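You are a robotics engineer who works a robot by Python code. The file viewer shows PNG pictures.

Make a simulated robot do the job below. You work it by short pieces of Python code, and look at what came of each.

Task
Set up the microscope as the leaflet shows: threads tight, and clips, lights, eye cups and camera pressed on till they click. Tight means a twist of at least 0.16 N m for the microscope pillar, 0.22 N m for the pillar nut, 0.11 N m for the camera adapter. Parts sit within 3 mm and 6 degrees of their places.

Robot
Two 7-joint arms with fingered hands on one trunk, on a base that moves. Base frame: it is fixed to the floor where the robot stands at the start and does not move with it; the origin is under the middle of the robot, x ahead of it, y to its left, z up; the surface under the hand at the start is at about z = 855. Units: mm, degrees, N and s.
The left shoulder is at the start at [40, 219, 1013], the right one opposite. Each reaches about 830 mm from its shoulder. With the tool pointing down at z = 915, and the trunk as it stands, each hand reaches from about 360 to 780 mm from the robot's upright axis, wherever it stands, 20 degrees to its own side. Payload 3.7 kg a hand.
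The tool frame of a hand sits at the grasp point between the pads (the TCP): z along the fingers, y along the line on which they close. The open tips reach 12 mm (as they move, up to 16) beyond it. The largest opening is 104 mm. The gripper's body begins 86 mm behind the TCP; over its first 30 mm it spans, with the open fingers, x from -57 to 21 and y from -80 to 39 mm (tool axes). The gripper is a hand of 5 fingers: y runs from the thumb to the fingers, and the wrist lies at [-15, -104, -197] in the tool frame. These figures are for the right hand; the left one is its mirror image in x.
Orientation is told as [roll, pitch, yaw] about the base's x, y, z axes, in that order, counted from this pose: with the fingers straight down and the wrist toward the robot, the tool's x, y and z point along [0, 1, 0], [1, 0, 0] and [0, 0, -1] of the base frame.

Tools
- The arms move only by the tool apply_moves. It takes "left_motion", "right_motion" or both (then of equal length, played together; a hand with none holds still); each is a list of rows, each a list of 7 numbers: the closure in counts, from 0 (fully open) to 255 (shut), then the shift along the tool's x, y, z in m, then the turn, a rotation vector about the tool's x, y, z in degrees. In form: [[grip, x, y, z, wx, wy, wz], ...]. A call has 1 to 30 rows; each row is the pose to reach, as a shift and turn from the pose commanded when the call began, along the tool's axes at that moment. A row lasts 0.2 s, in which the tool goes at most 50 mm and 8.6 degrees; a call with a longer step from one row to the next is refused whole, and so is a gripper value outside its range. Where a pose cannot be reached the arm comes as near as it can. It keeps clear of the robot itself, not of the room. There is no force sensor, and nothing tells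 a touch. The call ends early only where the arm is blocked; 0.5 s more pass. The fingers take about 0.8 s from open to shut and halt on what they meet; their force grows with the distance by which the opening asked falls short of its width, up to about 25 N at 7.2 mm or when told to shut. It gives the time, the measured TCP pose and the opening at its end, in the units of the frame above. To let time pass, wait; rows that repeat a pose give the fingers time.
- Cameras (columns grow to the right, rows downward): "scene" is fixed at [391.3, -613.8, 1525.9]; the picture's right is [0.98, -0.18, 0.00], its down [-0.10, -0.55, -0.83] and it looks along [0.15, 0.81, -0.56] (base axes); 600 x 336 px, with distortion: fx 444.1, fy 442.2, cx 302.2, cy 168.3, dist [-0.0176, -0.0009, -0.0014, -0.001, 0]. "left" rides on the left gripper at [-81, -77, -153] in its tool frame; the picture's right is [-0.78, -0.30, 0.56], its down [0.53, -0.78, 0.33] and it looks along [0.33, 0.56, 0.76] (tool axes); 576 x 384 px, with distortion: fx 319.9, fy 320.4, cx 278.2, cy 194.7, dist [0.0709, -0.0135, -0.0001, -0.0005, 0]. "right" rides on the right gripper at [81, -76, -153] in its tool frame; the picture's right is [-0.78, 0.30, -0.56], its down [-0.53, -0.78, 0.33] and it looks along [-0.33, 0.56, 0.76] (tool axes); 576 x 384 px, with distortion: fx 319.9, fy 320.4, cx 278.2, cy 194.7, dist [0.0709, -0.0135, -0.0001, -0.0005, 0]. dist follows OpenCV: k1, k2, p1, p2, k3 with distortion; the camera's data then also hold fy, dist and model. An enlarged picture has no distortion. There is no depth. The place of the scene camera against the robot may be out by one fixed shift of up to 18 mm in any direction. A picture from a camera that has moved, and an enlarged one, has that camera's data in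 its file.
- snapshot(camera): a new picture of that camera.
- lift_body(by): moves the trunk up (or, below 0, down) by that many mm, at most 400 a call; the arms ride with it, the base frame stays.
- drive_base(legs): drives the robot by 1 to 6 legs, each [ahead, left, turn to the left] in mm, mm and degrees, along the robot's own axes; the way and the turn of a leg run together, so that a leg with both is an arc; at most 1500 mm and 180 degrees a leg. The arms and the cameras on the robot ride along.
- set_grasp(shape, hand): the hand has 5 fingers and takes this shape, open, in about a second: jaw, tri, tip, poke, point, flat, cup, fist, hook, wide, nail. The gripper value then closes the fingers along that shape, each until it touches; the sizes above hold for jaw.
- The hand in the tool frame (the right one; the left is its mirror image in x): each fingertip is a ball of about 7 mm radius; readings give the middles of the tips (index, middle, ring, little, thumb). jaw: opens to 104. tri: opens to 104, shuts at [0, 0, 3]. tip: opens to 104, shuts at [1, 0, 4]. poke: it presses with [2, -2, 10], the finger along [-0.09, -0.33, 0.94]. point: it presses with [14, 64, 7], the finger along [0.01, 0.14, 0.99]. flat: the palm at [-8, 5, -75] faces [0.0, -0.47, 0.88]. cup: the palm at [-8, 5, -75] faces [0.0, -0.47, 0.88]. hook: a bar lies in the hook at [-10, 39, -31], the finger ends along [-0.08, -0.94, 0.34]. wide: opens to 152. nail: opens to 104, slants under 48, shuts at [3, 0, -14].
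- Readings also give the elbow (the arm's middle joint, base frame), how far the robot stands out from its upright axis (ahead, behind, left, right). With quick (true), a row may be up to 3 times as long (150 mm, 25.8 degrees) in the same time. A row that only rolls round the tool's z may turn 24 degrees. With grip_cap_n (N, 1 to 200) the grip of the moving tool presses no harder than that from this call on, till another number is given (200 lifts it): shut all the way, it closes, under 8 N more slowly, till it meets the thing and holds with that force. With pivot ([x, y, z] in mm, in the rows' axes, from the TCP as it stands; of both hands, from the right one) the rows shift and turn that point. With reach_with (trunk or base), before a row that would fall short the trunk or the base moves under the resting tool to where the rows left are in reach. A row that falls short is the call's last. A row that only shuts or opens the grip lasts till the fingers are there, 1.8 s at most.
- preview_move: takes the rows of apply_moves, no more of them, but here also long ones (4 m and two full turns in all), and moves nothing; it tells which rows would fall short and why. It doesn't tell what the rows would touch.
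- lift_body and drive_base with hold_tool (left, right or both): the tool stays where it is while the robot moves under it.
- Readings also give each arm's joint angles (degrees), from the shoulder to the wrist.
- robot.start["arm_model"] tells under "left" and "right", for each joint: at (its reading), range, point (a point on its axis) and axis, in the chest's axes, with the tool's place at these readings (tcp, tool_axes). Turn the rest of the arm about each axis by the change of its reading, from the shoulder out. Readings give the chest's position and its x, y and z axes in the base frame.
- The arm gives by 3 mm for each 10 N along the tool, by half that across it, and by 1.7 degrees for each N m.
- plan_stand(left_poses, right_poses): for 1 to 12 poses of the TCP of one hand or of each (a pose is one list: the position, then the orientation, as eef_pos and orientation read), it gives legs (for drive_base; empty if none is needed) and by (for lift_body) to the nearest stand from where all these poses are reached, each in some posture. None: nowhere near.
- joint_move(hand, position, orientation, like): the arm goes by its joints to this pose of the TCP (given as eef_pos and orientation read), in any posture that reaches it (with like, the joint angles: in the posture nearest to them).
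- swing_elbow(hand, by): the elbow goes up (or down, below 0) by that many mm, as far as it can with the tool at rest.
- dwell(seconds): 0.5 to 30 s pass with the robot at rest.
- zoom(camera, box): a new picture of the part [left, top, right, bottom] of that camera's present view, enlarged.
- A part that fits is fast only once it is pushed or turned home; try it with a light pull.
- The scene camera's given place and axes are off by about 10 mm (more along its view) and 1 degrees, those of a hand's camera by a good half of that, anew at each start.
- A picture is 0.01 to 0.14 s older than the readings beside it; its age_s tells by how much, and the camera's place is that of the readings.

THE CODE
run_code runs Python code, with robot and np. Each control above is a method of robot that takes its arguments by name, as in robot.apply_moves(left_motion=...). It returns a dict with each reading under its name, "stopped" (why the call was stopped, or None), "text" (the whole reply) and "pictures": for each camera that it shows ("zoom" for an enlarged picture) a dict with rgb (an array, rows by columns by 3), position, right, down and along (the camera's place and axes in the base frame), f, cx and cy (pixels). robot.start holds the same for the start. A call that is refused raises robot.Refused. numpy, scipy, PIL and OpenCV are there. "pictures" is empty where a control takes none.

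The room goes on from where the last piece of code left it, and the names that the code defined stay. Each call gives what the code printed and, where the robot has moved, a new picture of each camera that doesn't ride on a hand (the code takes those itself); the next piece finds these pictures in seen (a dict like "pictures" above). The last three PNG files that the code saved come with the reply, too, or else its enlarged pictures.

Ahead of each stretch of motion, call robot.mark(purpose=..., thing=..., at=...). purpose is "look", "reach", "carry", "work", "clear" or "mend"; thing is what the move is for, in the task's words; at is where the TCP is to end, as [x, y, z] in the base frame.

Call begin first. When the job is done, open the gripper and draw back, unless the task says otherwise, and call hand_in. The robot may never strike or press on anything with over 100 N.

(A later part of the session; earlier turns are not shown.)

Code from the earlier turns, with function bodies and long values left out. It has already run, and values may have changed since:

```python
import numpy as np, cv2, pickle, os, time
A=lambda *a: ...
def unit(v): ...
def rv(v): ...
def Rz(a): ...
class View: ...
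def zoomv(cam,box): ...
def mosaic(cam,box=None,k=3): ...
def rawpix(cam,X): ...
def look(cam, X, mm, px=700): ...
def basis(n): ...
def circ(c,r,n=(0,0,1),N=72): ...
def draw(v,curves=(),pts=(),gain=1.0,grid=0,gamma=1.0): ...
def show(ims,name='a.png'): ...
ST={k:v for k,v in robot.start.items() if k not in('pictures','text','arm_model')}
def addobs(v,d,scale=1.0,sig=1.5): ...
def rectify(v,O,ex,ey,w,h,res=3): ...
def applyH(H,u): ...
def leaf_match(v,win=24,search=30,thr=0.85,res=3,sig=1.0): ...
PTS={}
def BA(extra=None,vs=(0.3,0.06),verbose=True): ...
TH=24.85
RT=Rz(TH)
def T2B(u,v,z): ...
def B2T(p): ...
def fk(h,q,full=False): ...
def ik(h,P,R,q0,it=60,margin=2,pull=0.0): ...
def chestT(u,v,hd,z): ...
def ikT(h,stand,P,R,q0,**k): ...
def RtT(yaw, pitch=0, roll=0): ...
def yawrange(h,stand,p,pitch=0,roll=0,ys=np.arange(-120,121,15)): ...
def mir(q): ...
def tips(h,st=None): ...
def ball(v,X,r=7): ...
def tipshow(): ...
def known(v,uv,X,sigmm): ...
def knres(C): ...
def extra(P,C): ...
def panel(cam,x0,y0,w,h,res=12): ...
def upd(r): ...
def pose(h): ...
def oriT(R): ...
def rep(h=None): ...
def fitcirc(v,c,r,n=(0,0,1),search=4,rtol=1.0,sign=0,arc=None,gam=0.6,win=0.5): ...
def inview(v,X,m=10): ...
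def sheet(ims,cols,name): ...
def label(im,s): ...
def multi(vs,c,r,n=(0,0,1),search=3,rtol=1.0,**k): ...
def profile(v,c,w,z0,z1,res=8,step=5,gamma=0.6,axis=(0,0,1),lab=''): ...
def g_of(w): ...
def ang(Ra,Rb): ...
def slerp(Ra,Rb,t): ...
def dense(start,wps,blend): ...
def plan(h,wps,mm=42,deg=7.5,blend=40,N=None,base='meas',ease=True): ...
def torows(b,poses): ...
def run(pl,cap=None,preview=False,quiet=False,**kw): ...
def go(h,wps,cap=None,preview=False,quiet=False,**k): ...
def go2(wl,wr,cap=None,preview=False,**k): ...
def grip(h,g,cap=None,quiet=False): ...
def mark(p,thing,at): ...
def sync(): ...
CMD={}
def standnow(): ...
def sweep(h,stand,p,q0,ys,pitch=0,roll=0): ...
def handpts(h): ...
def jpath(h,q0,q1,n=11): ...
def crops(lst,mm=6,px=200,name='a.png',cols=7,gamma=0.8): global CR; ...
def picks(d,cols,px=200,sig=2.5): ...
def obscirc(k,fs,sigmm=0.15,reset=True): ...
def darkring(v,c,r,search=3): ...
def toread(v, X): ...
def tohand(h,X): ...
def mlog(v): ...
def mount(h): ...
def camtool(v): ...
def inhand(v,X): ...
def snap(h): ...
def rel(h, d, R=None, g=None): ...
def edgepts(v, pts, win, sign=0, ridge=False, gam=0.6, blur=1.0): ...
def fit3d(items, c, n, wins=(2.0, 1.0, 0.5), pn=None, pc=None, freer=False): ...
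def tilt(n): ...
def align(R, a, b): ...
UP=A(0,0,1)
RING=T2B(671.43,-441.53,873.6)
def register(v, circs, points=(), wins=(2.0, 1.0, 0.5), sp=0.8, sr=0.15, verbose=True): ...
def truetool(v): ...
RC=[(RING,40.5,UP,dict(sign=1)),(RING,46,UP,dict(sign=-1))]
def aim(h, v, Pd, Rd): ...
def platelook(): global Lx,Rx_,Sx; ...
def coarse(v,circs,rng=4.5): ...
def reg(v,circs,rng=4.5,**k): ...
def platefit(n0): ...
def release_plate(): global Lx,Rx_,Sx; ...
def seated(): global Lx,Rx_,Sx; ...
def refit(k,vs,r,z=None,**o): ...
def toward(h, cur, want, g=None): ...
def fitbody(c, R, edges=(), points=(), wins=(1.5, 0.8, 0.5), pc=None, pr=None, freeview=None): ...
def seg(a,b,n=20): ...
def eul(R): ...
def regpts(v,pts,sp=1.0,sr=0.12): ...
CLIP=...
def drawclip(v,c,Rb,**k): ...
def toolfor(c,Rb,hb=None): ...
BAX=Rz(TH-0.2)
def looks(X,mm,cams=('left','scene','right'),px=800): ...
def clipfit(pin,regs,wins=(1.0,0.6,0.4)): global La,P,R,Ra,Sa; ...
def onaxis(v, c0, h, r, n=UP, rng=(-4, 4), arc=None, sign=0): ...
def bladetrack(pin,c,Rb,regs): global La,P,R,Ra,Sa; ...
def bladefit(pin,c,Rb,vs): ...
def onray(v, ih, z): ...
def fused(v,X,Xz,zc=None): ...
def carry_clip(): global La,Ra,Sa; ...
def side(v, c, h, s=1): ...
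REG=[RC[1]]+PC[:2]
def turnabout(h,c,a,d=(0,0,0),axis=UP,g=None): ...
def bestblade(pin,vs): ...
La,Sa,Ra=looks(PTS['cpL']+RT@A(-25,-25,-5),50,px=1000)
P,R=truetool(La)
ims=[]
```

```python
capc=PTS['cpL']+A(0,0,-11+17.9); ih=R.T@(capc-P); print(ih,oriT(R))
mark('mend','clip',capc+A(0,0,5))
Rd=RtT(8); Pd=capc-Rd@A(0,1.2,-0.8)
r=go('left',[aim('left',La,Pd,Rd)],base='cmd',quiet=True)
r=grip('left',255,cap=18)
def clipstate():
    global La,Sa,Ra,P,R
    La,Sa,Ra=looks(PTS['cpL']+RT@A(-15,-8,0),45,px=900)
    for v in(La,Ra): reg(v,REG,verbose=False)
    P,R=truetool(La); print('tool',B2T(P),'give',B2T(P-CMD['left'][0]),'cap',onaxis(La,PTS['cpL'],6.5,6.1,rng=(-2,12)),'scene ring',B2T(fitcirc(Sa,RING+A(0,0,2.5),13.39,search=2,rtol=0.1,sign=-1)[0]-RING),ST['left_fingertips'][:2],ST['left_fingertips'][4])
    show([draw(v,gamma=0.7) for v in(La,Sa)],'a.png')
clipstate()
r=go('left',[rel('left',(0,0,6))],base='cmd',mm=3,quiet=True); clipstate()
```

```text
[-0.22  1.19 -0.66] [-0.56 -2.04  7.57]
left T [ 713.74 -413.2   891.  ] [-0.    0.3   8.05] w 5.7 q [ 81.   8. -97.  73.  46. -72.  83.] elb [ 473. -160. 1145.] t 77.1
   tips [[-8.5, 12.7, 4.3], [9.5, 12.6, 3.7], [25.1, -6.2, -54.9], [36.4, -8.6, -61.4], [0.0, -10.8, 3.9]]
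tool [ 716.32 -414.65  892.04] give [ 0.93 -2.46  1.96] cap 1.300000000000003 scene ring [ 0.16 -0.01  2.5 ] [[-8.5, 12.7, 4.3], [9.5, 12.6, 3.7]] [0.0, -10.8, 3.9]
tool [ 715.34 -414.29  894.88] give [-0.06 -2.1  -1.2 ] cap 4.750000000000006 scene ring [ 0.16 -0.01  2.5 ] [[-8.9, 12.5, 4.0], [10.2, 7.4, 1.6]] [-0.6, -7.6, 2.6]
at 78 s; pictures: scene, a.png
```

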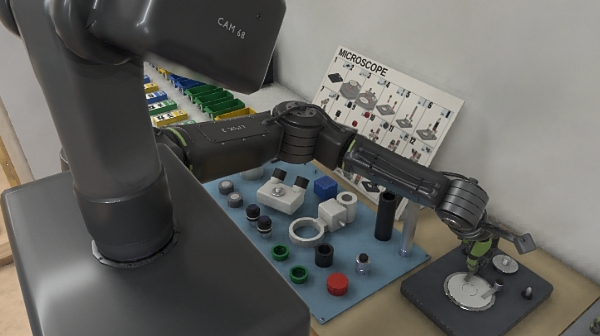

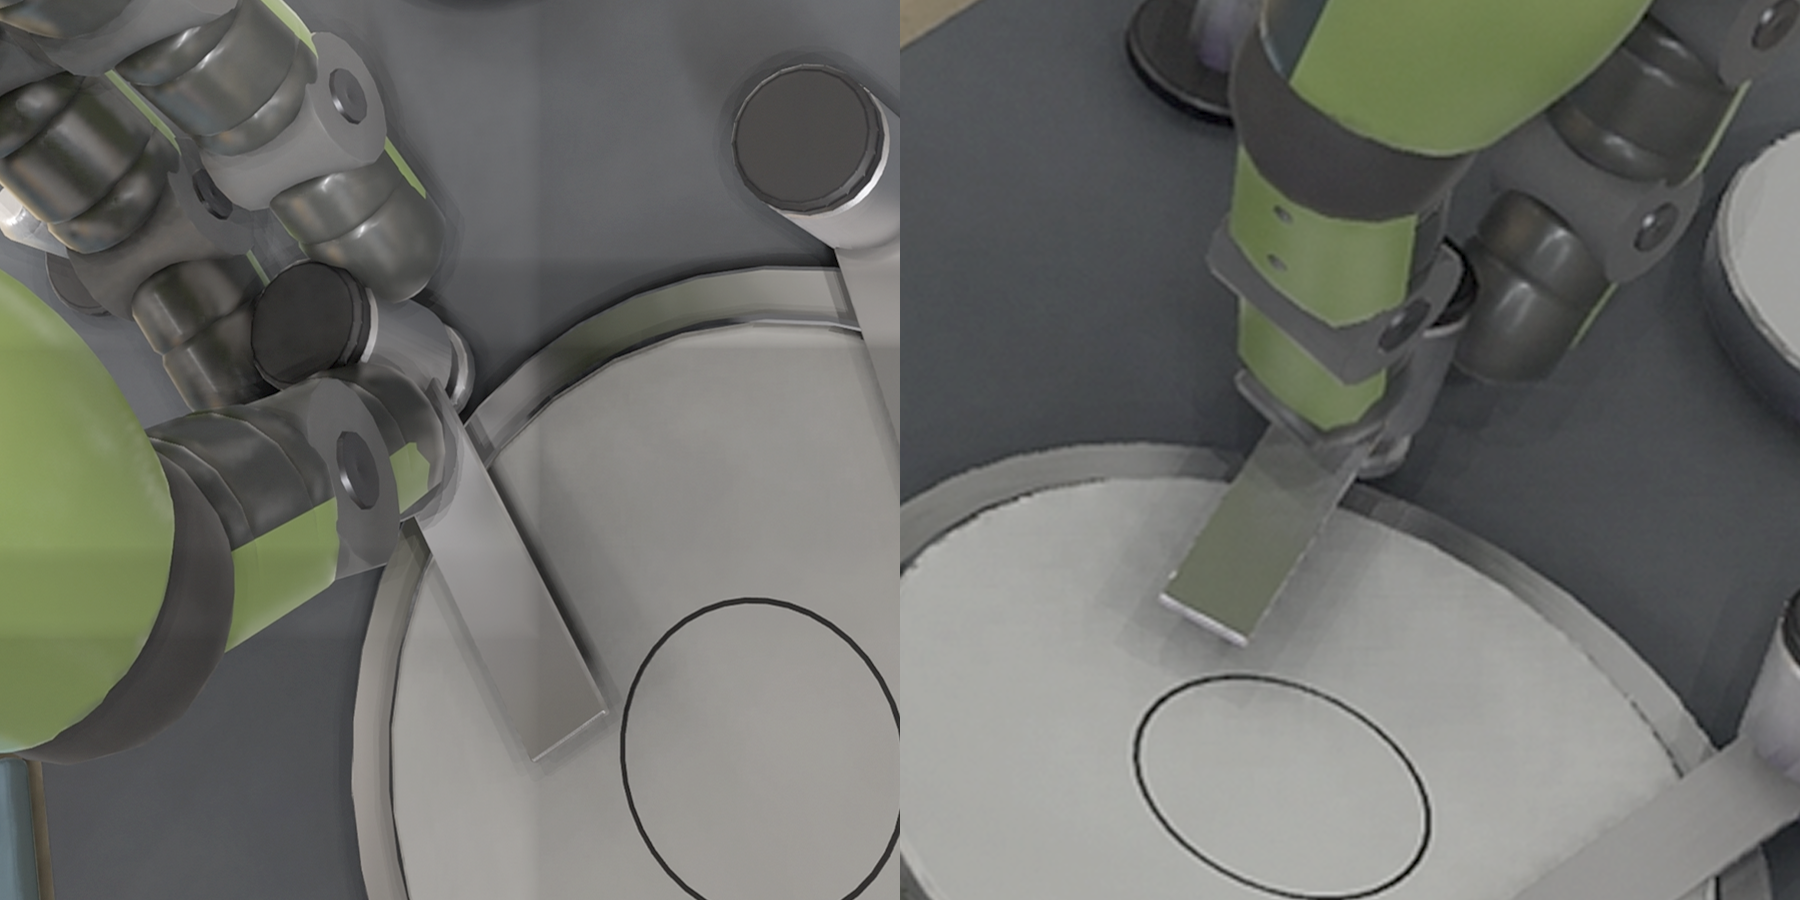

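```python
def bestblade(pin,vs,ys=np.arange(-4,9,2.),dz=-11.1,sz=0.5):
    res=[]
    for y in ys:
        c,Rb,q,rs=fitbody(PTS[pin]+A(0,0,dz),Rz(TH+y),[(v,CLIP[k]) for v in vs for k in('el','er','et')],wins=(1.0,0.5),pc=(0.2,0.2,sz),pr=(1.5,1.5,3)); res.append((sum(q),y,c,Rb))
    _,y,c,Rb=max(res,key=lambda r:r[0])
    c,Rb,q,rs=fitbody(c,Rb,[(v,CLIP[k]) for v in vs for k in('el','er','et')]+[(vs[0],CLIP['top'])],wins=(0.6,0.4),pc=(0.3,0.3,2),pr=(1.5,1.5,3)); print('fit',B2T(c-PTS[pin]),eul(Rb),q)
    show([draw(v,[c+CLIP[k]@Rb.T for k in('top','el','er','et')],gamma=0.6) for v in vs[:2]],'a.png')
    return c,Rb
c,Rb=bestblade('cpL',(La,Sa,Ra),np.arange(12,23,1.5),-7.5,1.5)
y=eul(Rb)[2]+0.2
if 10<y<25:
    r=go('left',[turnabout('left',PTS['cpL'],-y-0.5,(0,0,-1))],base='cmd',mm=6,deg=5,blend=0)
    clipstate(); c,Rb=bestblade('cpL',(La,Sa,Ra),np.arange(-6,9,1.5),-8,1.5)
```

```text
fit [ 0.44  1.1  -7.82] [ 9.21  0.92 16.25] [14, 7, 9, 20, 16, 2, 16, 9, 2, 21]
left T [ 713.65 -413.16  894.4 ] [ 0.    0.   -8.95] w 3.5 q [ 82.  14. -98.  77.  50. -61.  68.] elb [ 469. -128. 1148.] t 79.5
   off from aim (table axes) [-1.98 -1.98 -0.68] [-0.1   0.27  0.02]
tool [ 715.03 -413.13  895.25] give [-0.59 -1.96  0.17] cap 3.4500000000000046 scene ring [ 0.16 -0.01  2.5 ] [[-8.4, 12.9, 4.3], [9.7, 3.6, 1.8]] [-2.5, -5.5, 1.2]
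fit [-0.81 -0.37 -8.02] [0.27 1.33 6.92] [4, 18, 10, 2, 12, 4, 8, 19, 1, 29]
at 79 s; pictures: scene, a.png
```

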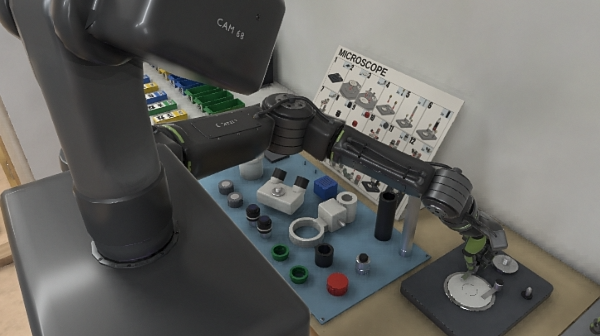

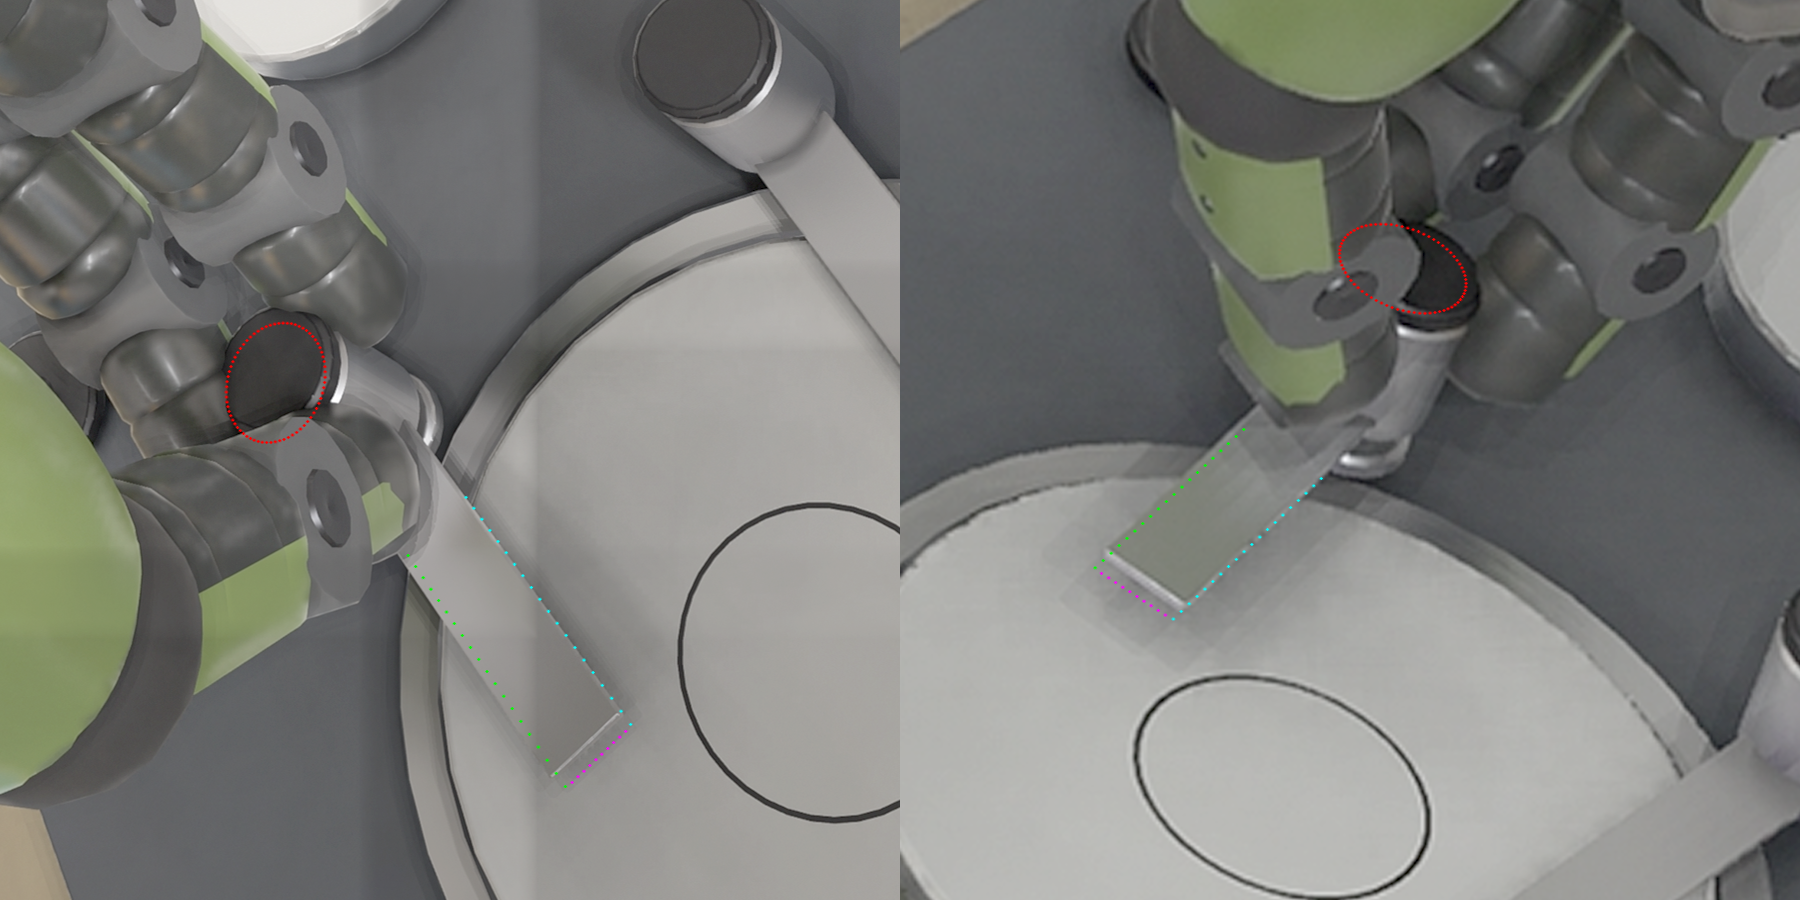

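```python
r=go('left',[rel('left',(0,0,0),g=g_of(24))],base='cmd',quiet=True)
clipstate(); c,Rb=bestblade('cpL',(La,Sa,Ra),np.arange(-8,16,1.5),-9,1.5)
print(R.T@(c+Rb@A(0,0,17.9)-P))
```

```text
tool [ 717.21 -412.27  895.18] give [ 1.59 -1.09  0.1 ] cap -1.5499999999999996 scene ring [ 0.16 -0.01  2.5 ] [[-8.9, 20.0, 4.1], [10.0, 18.6, 4.0]] [-0.3, -19.6, 2.6]
fit [  0.06   0.46 -10.22] [ 7.59 -0.47  3.21] [6, 19, 7, 12, 13, 4, 16, 13, 5, 18]
[-3.88  2.32  1.72]
at 81 s; pictures: scene, a.png
```

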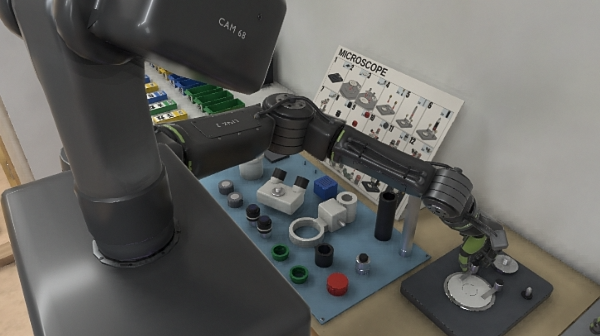

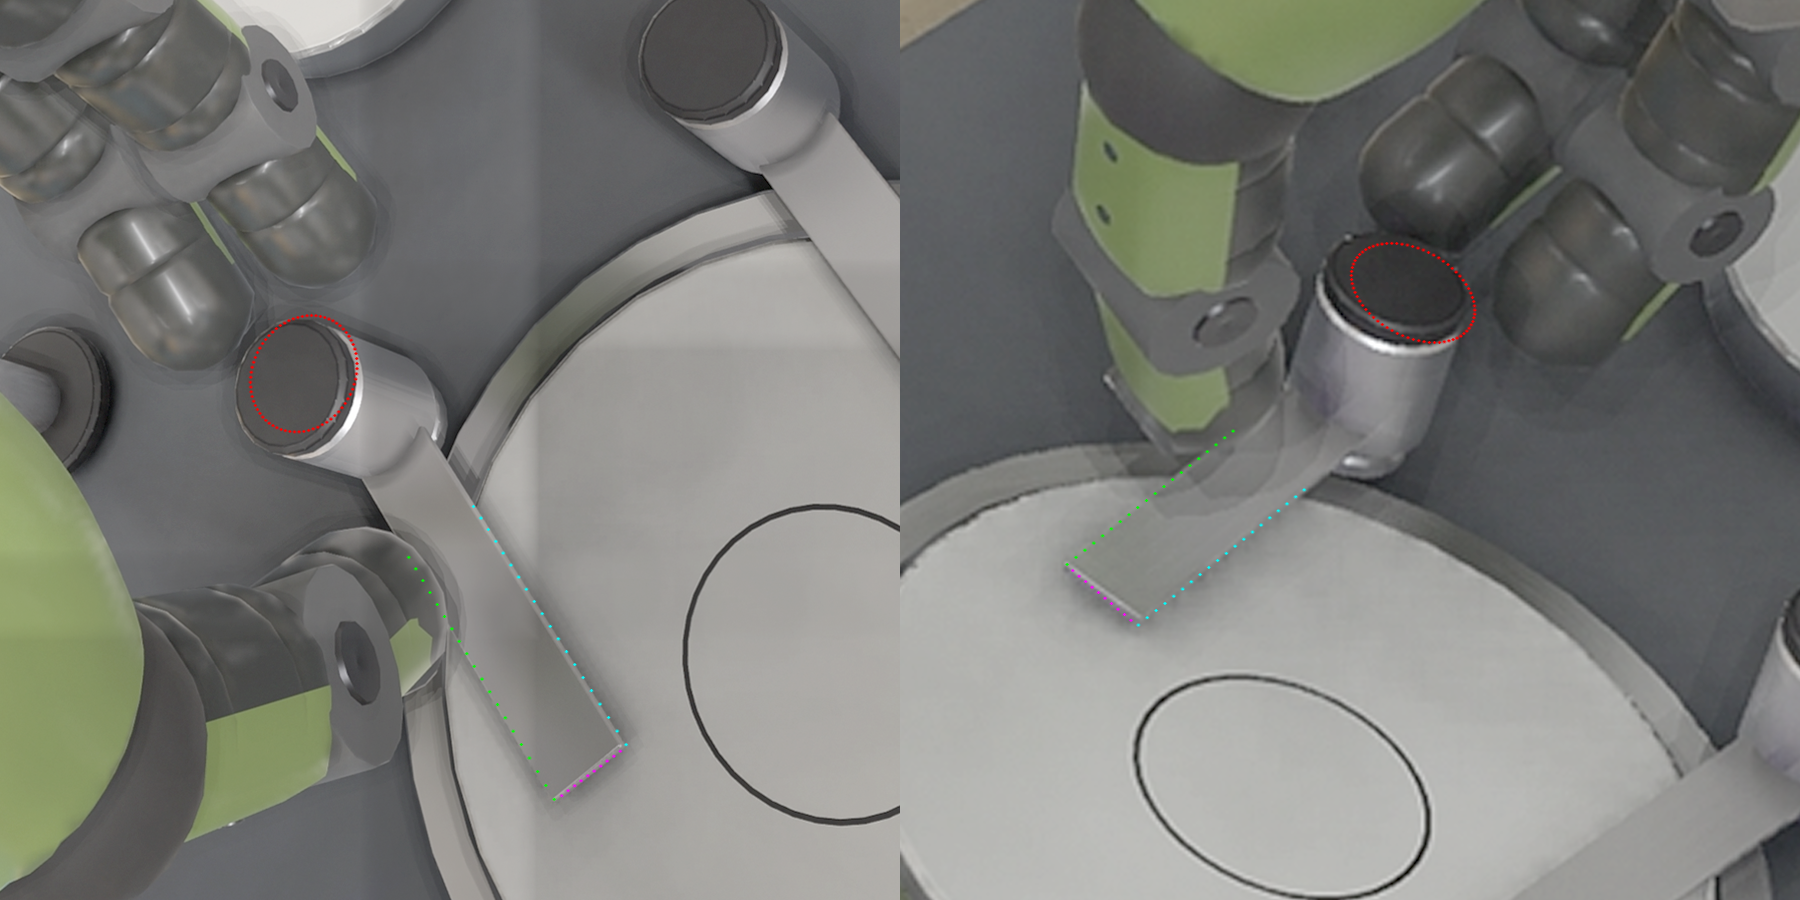

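```python
pts=[(La,(553,799),CLIP['bl']),(La,(624,745),CLIP['br']),(Sa,(166,565),CLIP['bl']),(Sa,(240,622),CLIP['br']),(La,(292,387),(0,0,18.5)),(Sa,(493,281),(0,0,18.5))]
c,Rb,q,rs=fitbody(c,Rz(TH+3),[(v,CLIP[k]) for v in(La,Sa,Ra) for k in('el','er','top')],pts,wins=(0.5,0.4)); print(B2T(c-PTS['cpL']),eul(Rb),q,rs)
top=c+Rb@A(0,0,18.5)
Rd=R; Pd=top+A(0,0,17)-Rd@A(0,1.5,0); Pc,Rc=aim('left',La,Pd,Rd)
r=go('left',[(A(CMD['left'][0][0],CMD['left'][0][1],Pc[2]),None,g_of(24)),(Pc,Rc,255)],base='cmd',mm=8,blend=0,cap=14); 
r=grip('left',255)
La,Sa,Ra=looks(top,30,px=700)
reg(La,[RC[1],(PTS['cpR']+A(0,0,7.4),6.1,UP)]); P,R=truetool(La); print(R.T@(top-P))
show([draw(v,[circ(top,6.1)],gamma=0.7) for v in(La,Sa)],'a.png'); show(draw(Ra,[circ(top,6.1)],gamma=0.7),'b.png')
```

```text
[ -0.06   1.01 -10.68] [2.45 0.52 4.35] [9, 9, 37, 13, 7, 37, 16, 0, 33] [ 0.31  0.23 -0.03 -0.1  -0.08  0.08 -0.03 -0.15 -0.43 -0.2   0.11 -0.07]
left T [ 716.59 -414.41  909.1 ] [ 0.1  -0.1  -8.85] w 11.9 q [ 83.  14. -96.  77.  51. -62.  67.] elb [ 468. -130. 1158.] t 82.1
   off from aim (table axes) [ 0.63 -1.41 -1.56] [-0.02  0.16  0.12]
left T [ 716.51 -414.6   908.8 ] [ 0.1  -0.1  -8.85] w 0.0 q [ 83.  14. -96.  77.  51. -62.  67.] elb [ 469. -129. 1157.] t 82.9
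   tips [[-8.6, 1.5, 4.2], [9.1, 2.1, 4.5], [24.7, -7.4, -56.5], [35.6, -7.9, -63.1], [0.3, -5.7, 2.9]]
 reg left [-0.58 -1.39  0.39  0.08 -0.04 -0.01] [8, 0] []
[ 0.77  0.94 16.28]
at 83 s; pictures: scene, a.png, b.png
```

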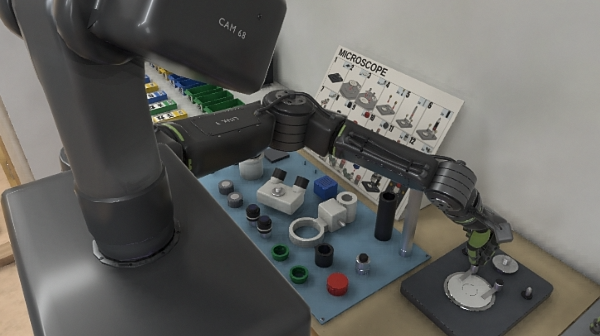

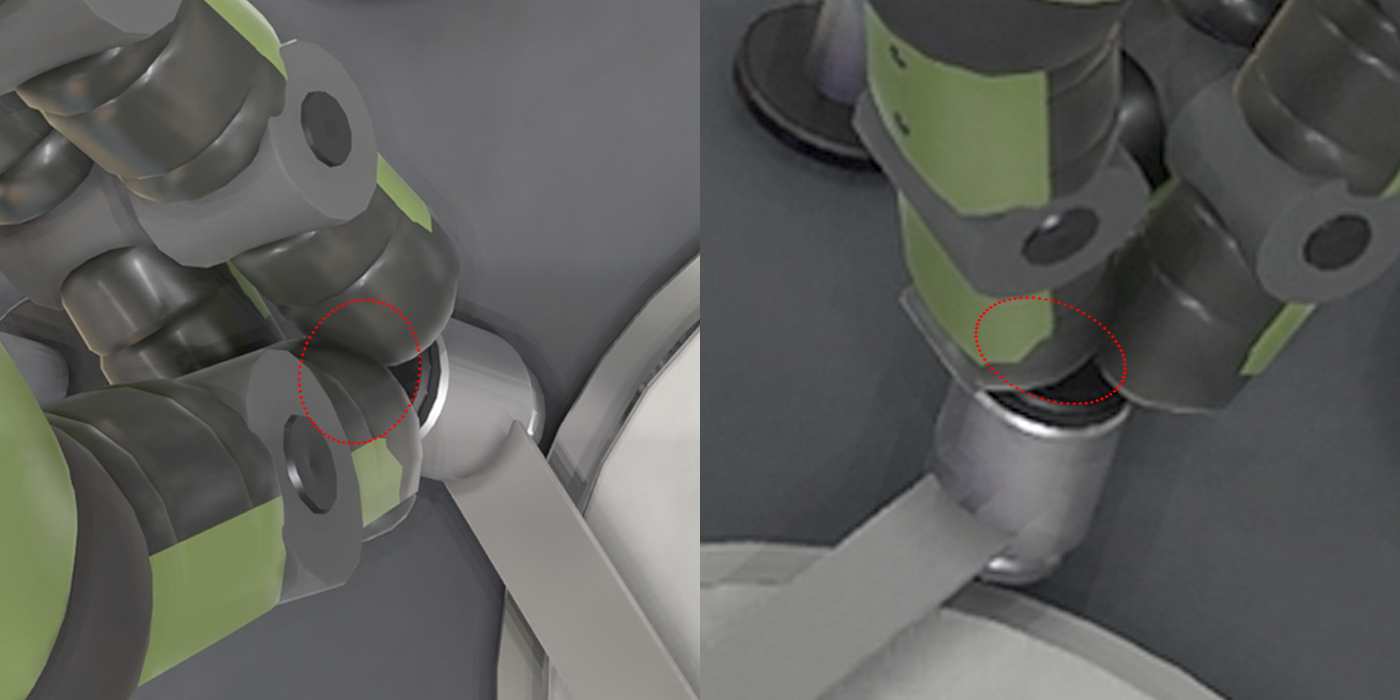

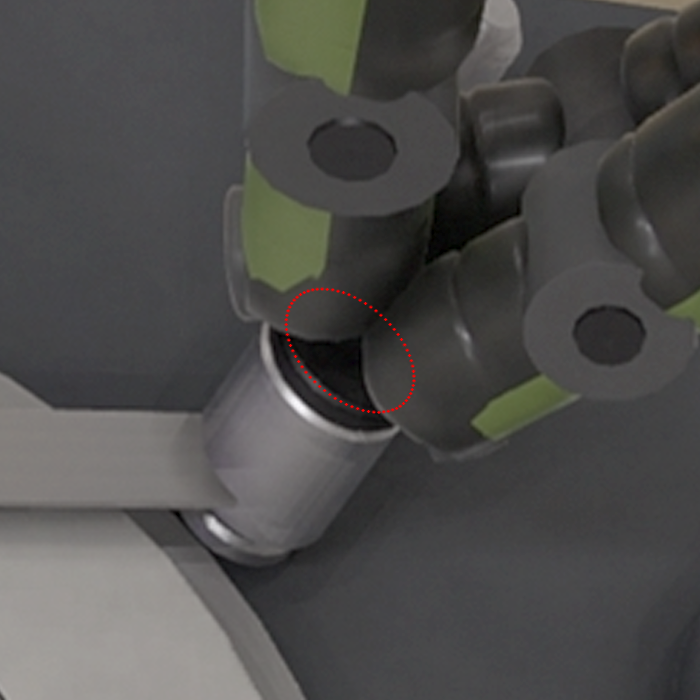

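```python
TH_=A(0.2,-6,13.2)
bp=c+Rb@A(-36,0,3); print(B2T(bp))
Pd=bp-R@TH_; Pc,Rc=aim('left',La,Pd,R)
r=go('left',[(Pc+A(0,0,CMD['left'][0][2]-Pc[2]+1),None),(Pc+A(0,0,-1.3),None)],base='cmd',mm=12,blend=8,quiet=True)
def clipstate2(ys):
    global c,Rb,La,Sa,Ra,P,R
    La,Sa,Ra=looks(PTS['cpL']+RT@A(-20,-8,0),45,px=900)
    for v in(La,Ra): reg(v,REG,verbose=False)
    P,R=truetool(La); print('tool',B2T(P),'give',B2T(P-CMD['left'][0]),'thumb',B2T(P+R@TH_-PTS['cpL']))
    show([draw(v,[c+CLIP[k]@Rb.T for k in('top','el','er','et')]+[PTS['cpL']+A(0,0,-11)+CLIP[k]@BAX.T for k in('el','er')],gamma=0.7) for v in(La,Sa)],'a.png')
    show(draw(Ra,[c+CLIP[k]@Rb.T for k in('top','el','er','et')]+[PTS['cpL']+A(0,0,-11)+CLIP[k]@BAX.T for k in('el','er')],gamma=0.7),'b.png')
r=go('left',[rel('left',RT@A(0,2.8,0))],base='cmd',mm=1.5,quiet=True)
clipstate2(None)
```

```text
[ 682.94 -416.41  878.6 ]
tool [ 687.92 -415.17  891.69] give [ 1.09 -2.37  0.55] thumb [-36.82   0.51  -7.47]
at 85 s; pictures: scene, a.png, b.png
```

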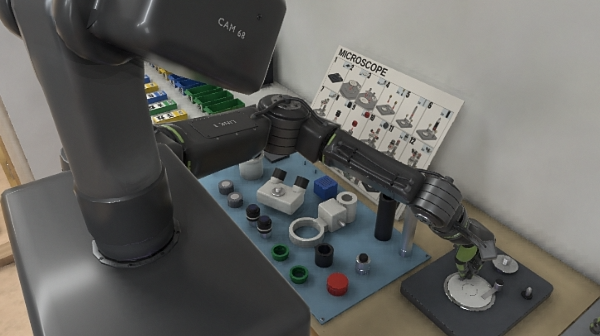

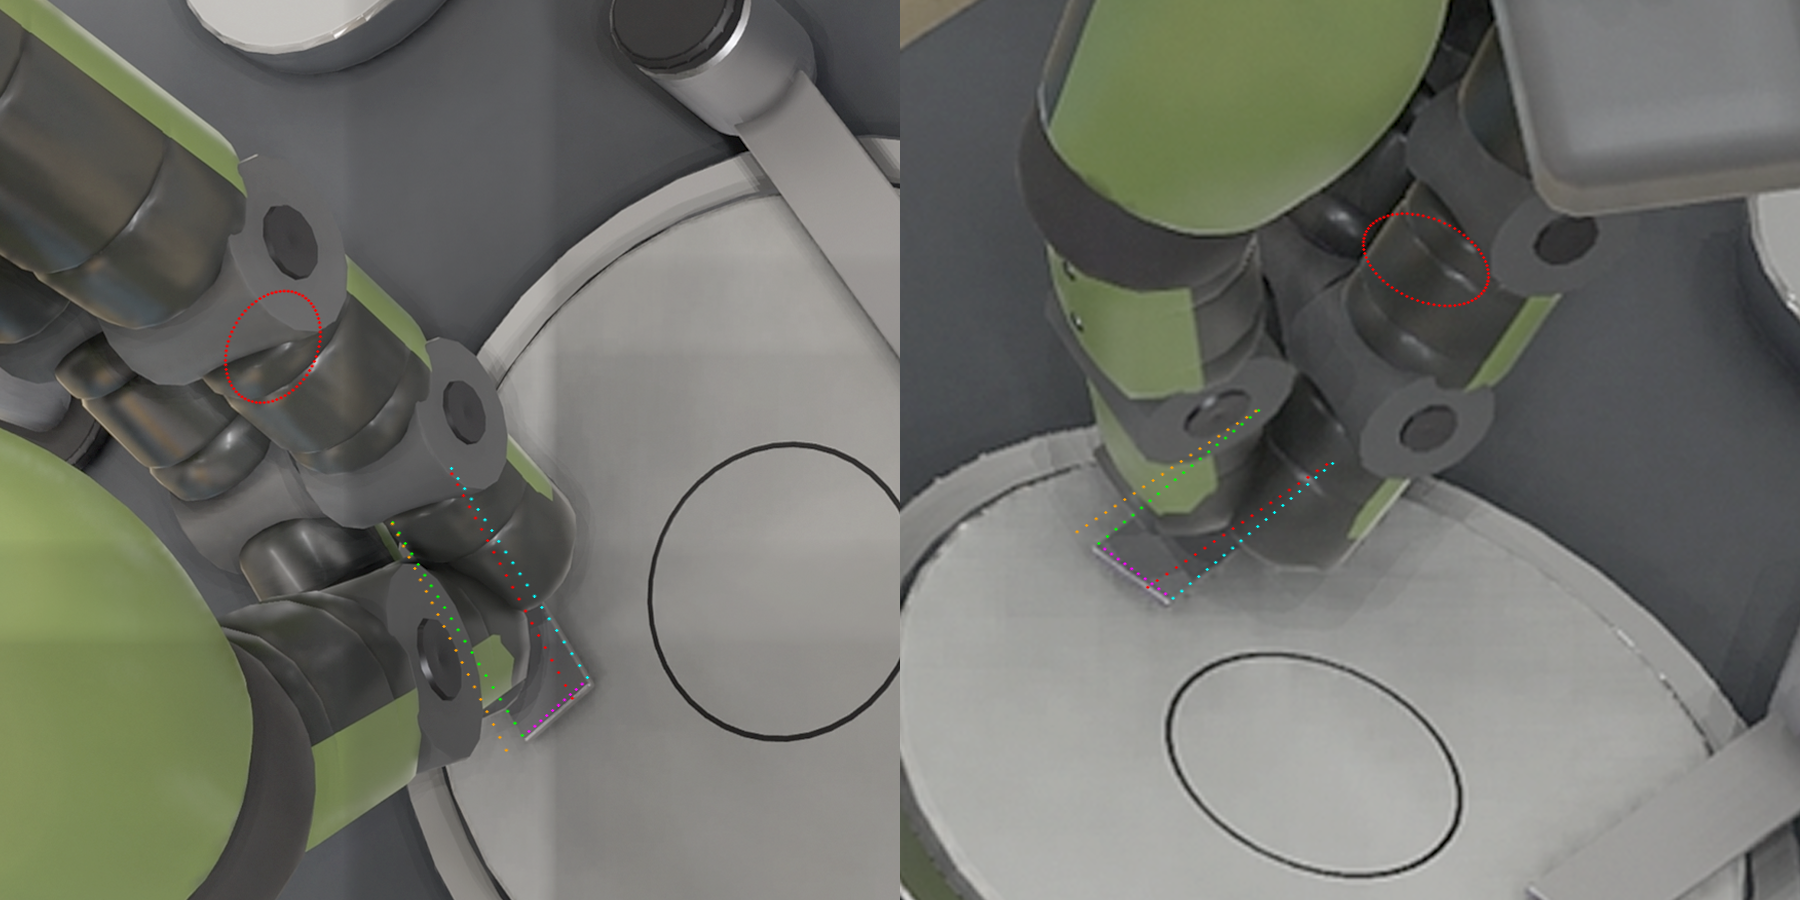

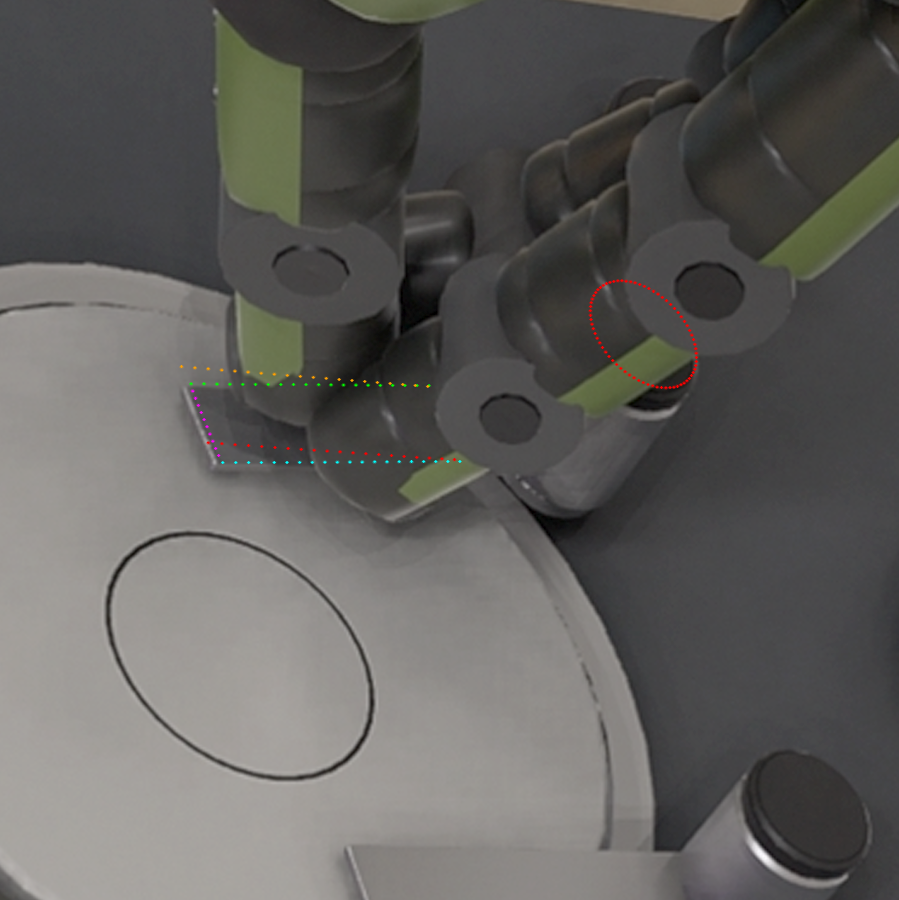

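```python
top=PTS['cpL']+A(0,0,7.8)
Pc,Rc=aim('left',La,top+A(0,0,3)-R@TH_,R); P0=CMD['left'][0]
mark('work','clip',top+A(0,0,13))
r=go('left',[(P0+RT@A(-2,0,Pc[2]-P0[2]+2),None),(Pc+A(0,0,2),None),(Pc,None)],base='cmd',mm=12,blend=5,quiet=True)
clipstate2(None)
d=top-(P+R@TH_); print(B2T(d))
r=go('left',[rel('left',(d[0],d[1],d[2]+1)),rel('left',(d[0],d[1],d[2]-8))],base='cmd',mm=3,blend=0)
clipstate2(None); c,Rb=bestblade('cpL',(La,Sa,Ra),np.arange(-1,8,1.5),-11,0.7)
```

```text
tool [ 724.22 -414.69  909.21] give [ 0.57 -1.38 -0.2 ] thumb [-0.51  0.97 10.04]
[ 0.51 -0.97 -2.24]
left T [ 724.4  -415.16  906.1 ] [-0.2  -0.4  -8.85] w 0.0 q [ 82.  13. -96.  74.  50. -61.  65.] elb [ 468. -135. 1152.] t 88.5
   off from aim (table axes) [ 0.24 -0.89  6.93] [-0.36 -0.09  0.12]
tool [ 726.29 -415.6   906.  ] give [ 2.13 -1.32  6.82] thumb [1.63 0.04 6.8 ]
fit [ -0.14   0.13 -10.89] [ 3.56 -0.46  2.66] [13, 13, 9, 17, 16, 8, 17, 19, 8, 23]
at 89 s; pictures: scene, b.png, a.png
```

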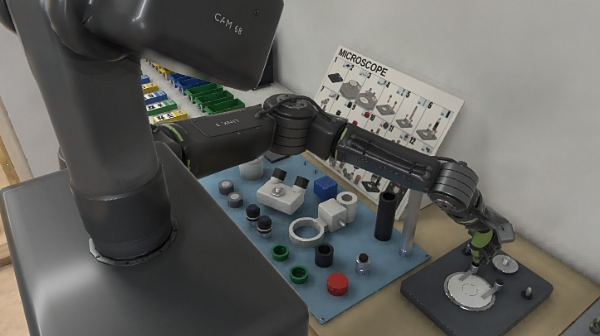

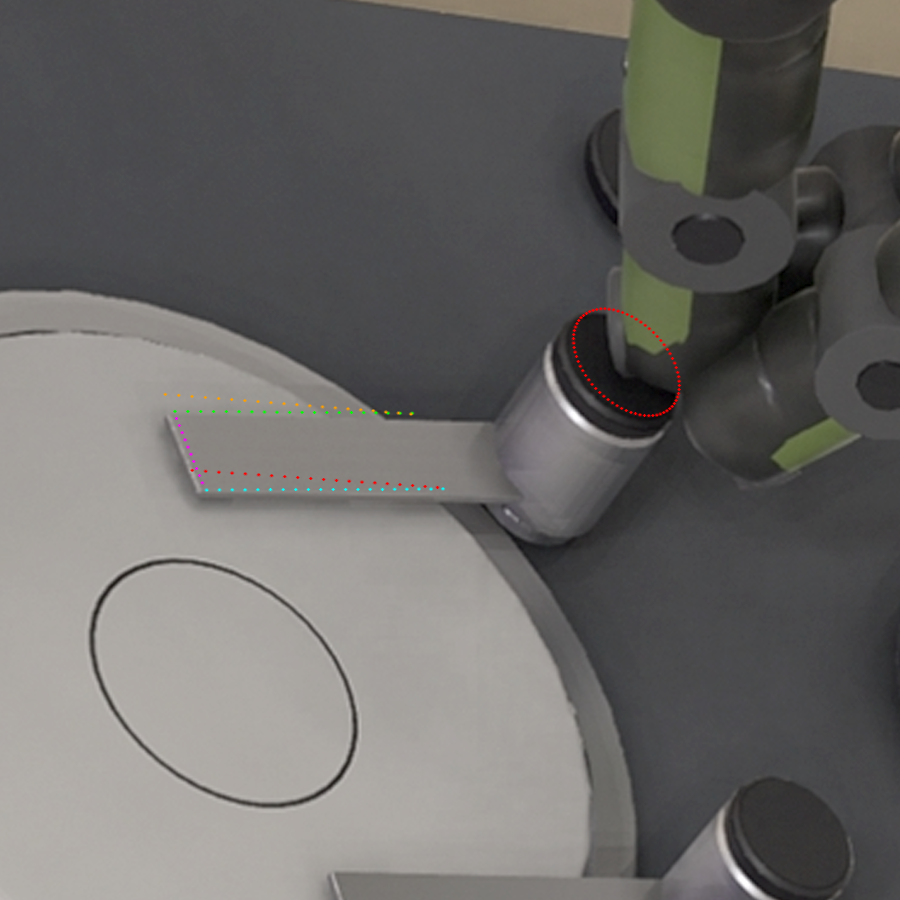

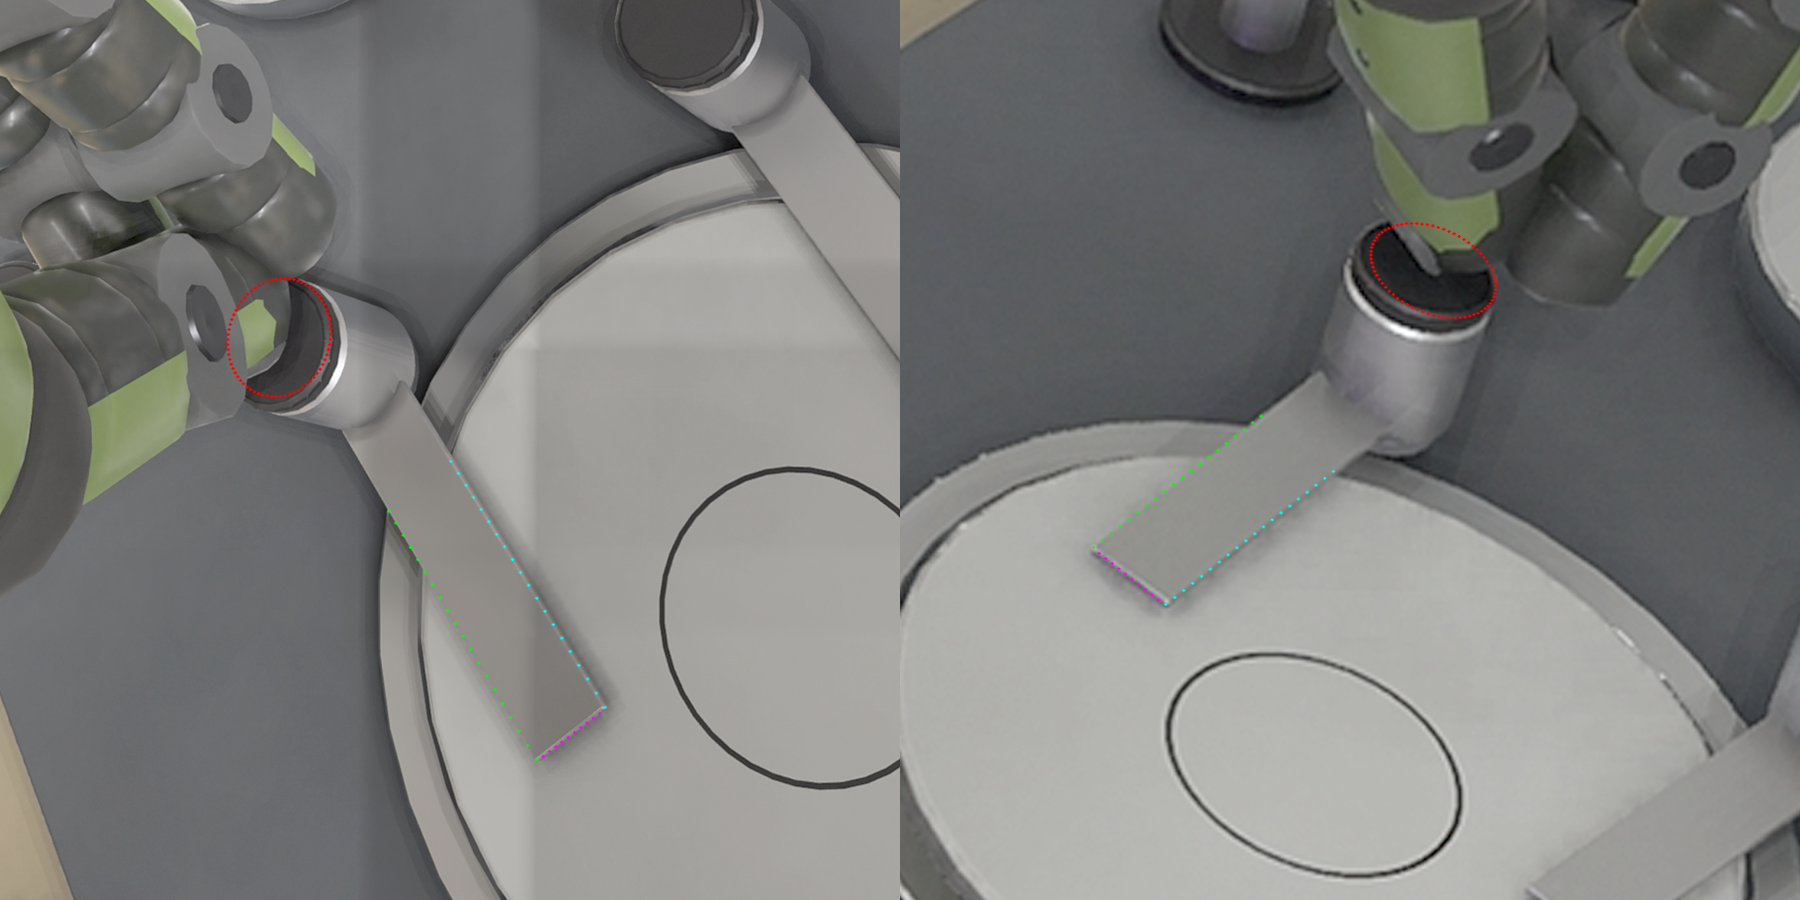

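```python
capc=PTS['cpL']+A(0,0,-11+17.9)
off=RT@A(1.0,-1.4,0)   # true minus commanded, in free air
Pd=capc-R@A(0,1.2,0.3); Pc=Pd-off
r=go('left',[rel('left',(0,0,12)),(Pc+A(0,0,19),None,g_of(24)),(Pc+A(0,0,17),None),(Pc,None)],base='cmd',mm=7,blend=3,quiet=True)
clipstate(); print(R.T@(capc-P)); c,Rb=bestblade('cpL',(La,Sa,Ra),np.arange(1,6,1.5),-11,0.7)
for pin in('cpL','cpR'): print(pin,[round(onaxis(v,PTS[pin],6.5,6.1,rng=(-0.5,3)),2) for v in(La,Sa,Ra)])
```

```text
tool [ 718.45 -414.84  893.35] give [ 1.78 -1.88  0.21] cap 0.3500000000000023 scene ring [ 0.16 -0.01  2.5 ] [[-8.6, 19.1, 3.9], [9.7, 18.2, 4.2]] [-0.1, -19.8, 2.8]
[0.35 0.36 0.5 ]
fit [ -0.15   0.02 -11.03] [ 3.41 -0.38  2.67] [3, 18, 10, 16, 2, 9, 14, 12, 9, 28]
cpL [np.float64(0.35), np.float64(0.25), np.float64(0.85)]
cpR [np.float64(0.6), np.float64(-0.15), np.float64(0.9)]
at 90 s; pictures: scene, a.png
```

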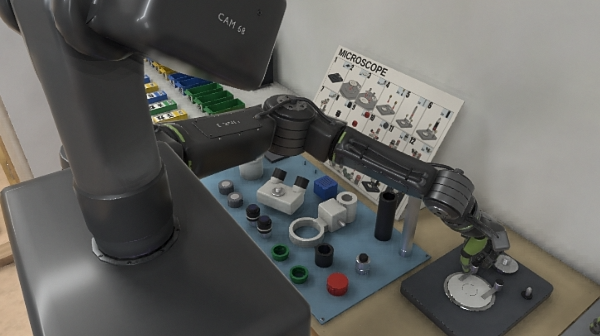

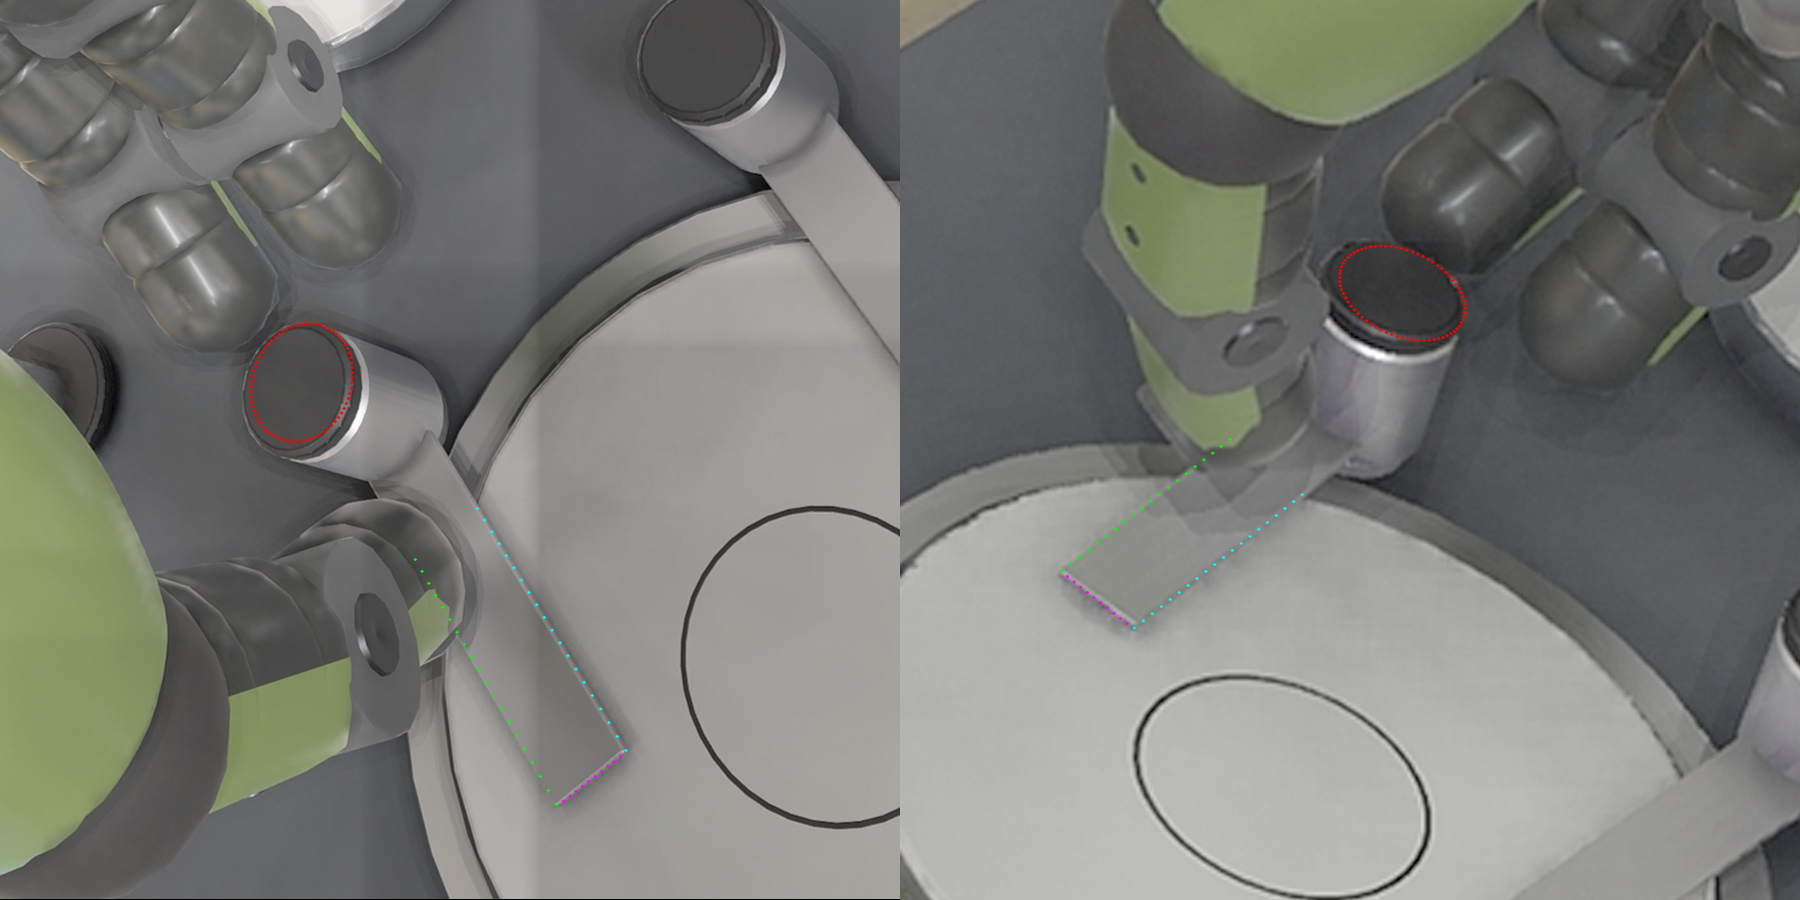

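```python
S_before=Sa
r=grip('left',255,cap=5,quiet=True)
r=go('left',[rel('left',(0,0,2.3))],base='cmd',quiet=True)
clipstate(); c,Rb=bestblade('cpL',(La,Sa,Ra),np.arange(1,6,1.5),-11,0.7)
t=PTS['cpL']+A(0,0,-8)+Rz(TH+3)@A(-40,0,0)
show([S_before.around(t,12,500),Sa.around(t,12,500)],'b.png')
```

```text
tool [ 718.75 -414.06  893.61] give [ 2.07 -1.09 -1.83] cap 1.400000000000003 scene ring [ 0.16 -0.01  2.5 ] [[-9.7, 9.1, 3.7], [8.2, 8.2, 4.3]] [-0.7, -12.5, 2.4]
fit [ -0.2    0.15 -11.11] [ 3.2  -0.26  2.78] [16, 20, 10, 17, 10, 9, 17, 20, 10, 35]
at 93 s; pictures: scene, a.png, b.png
```

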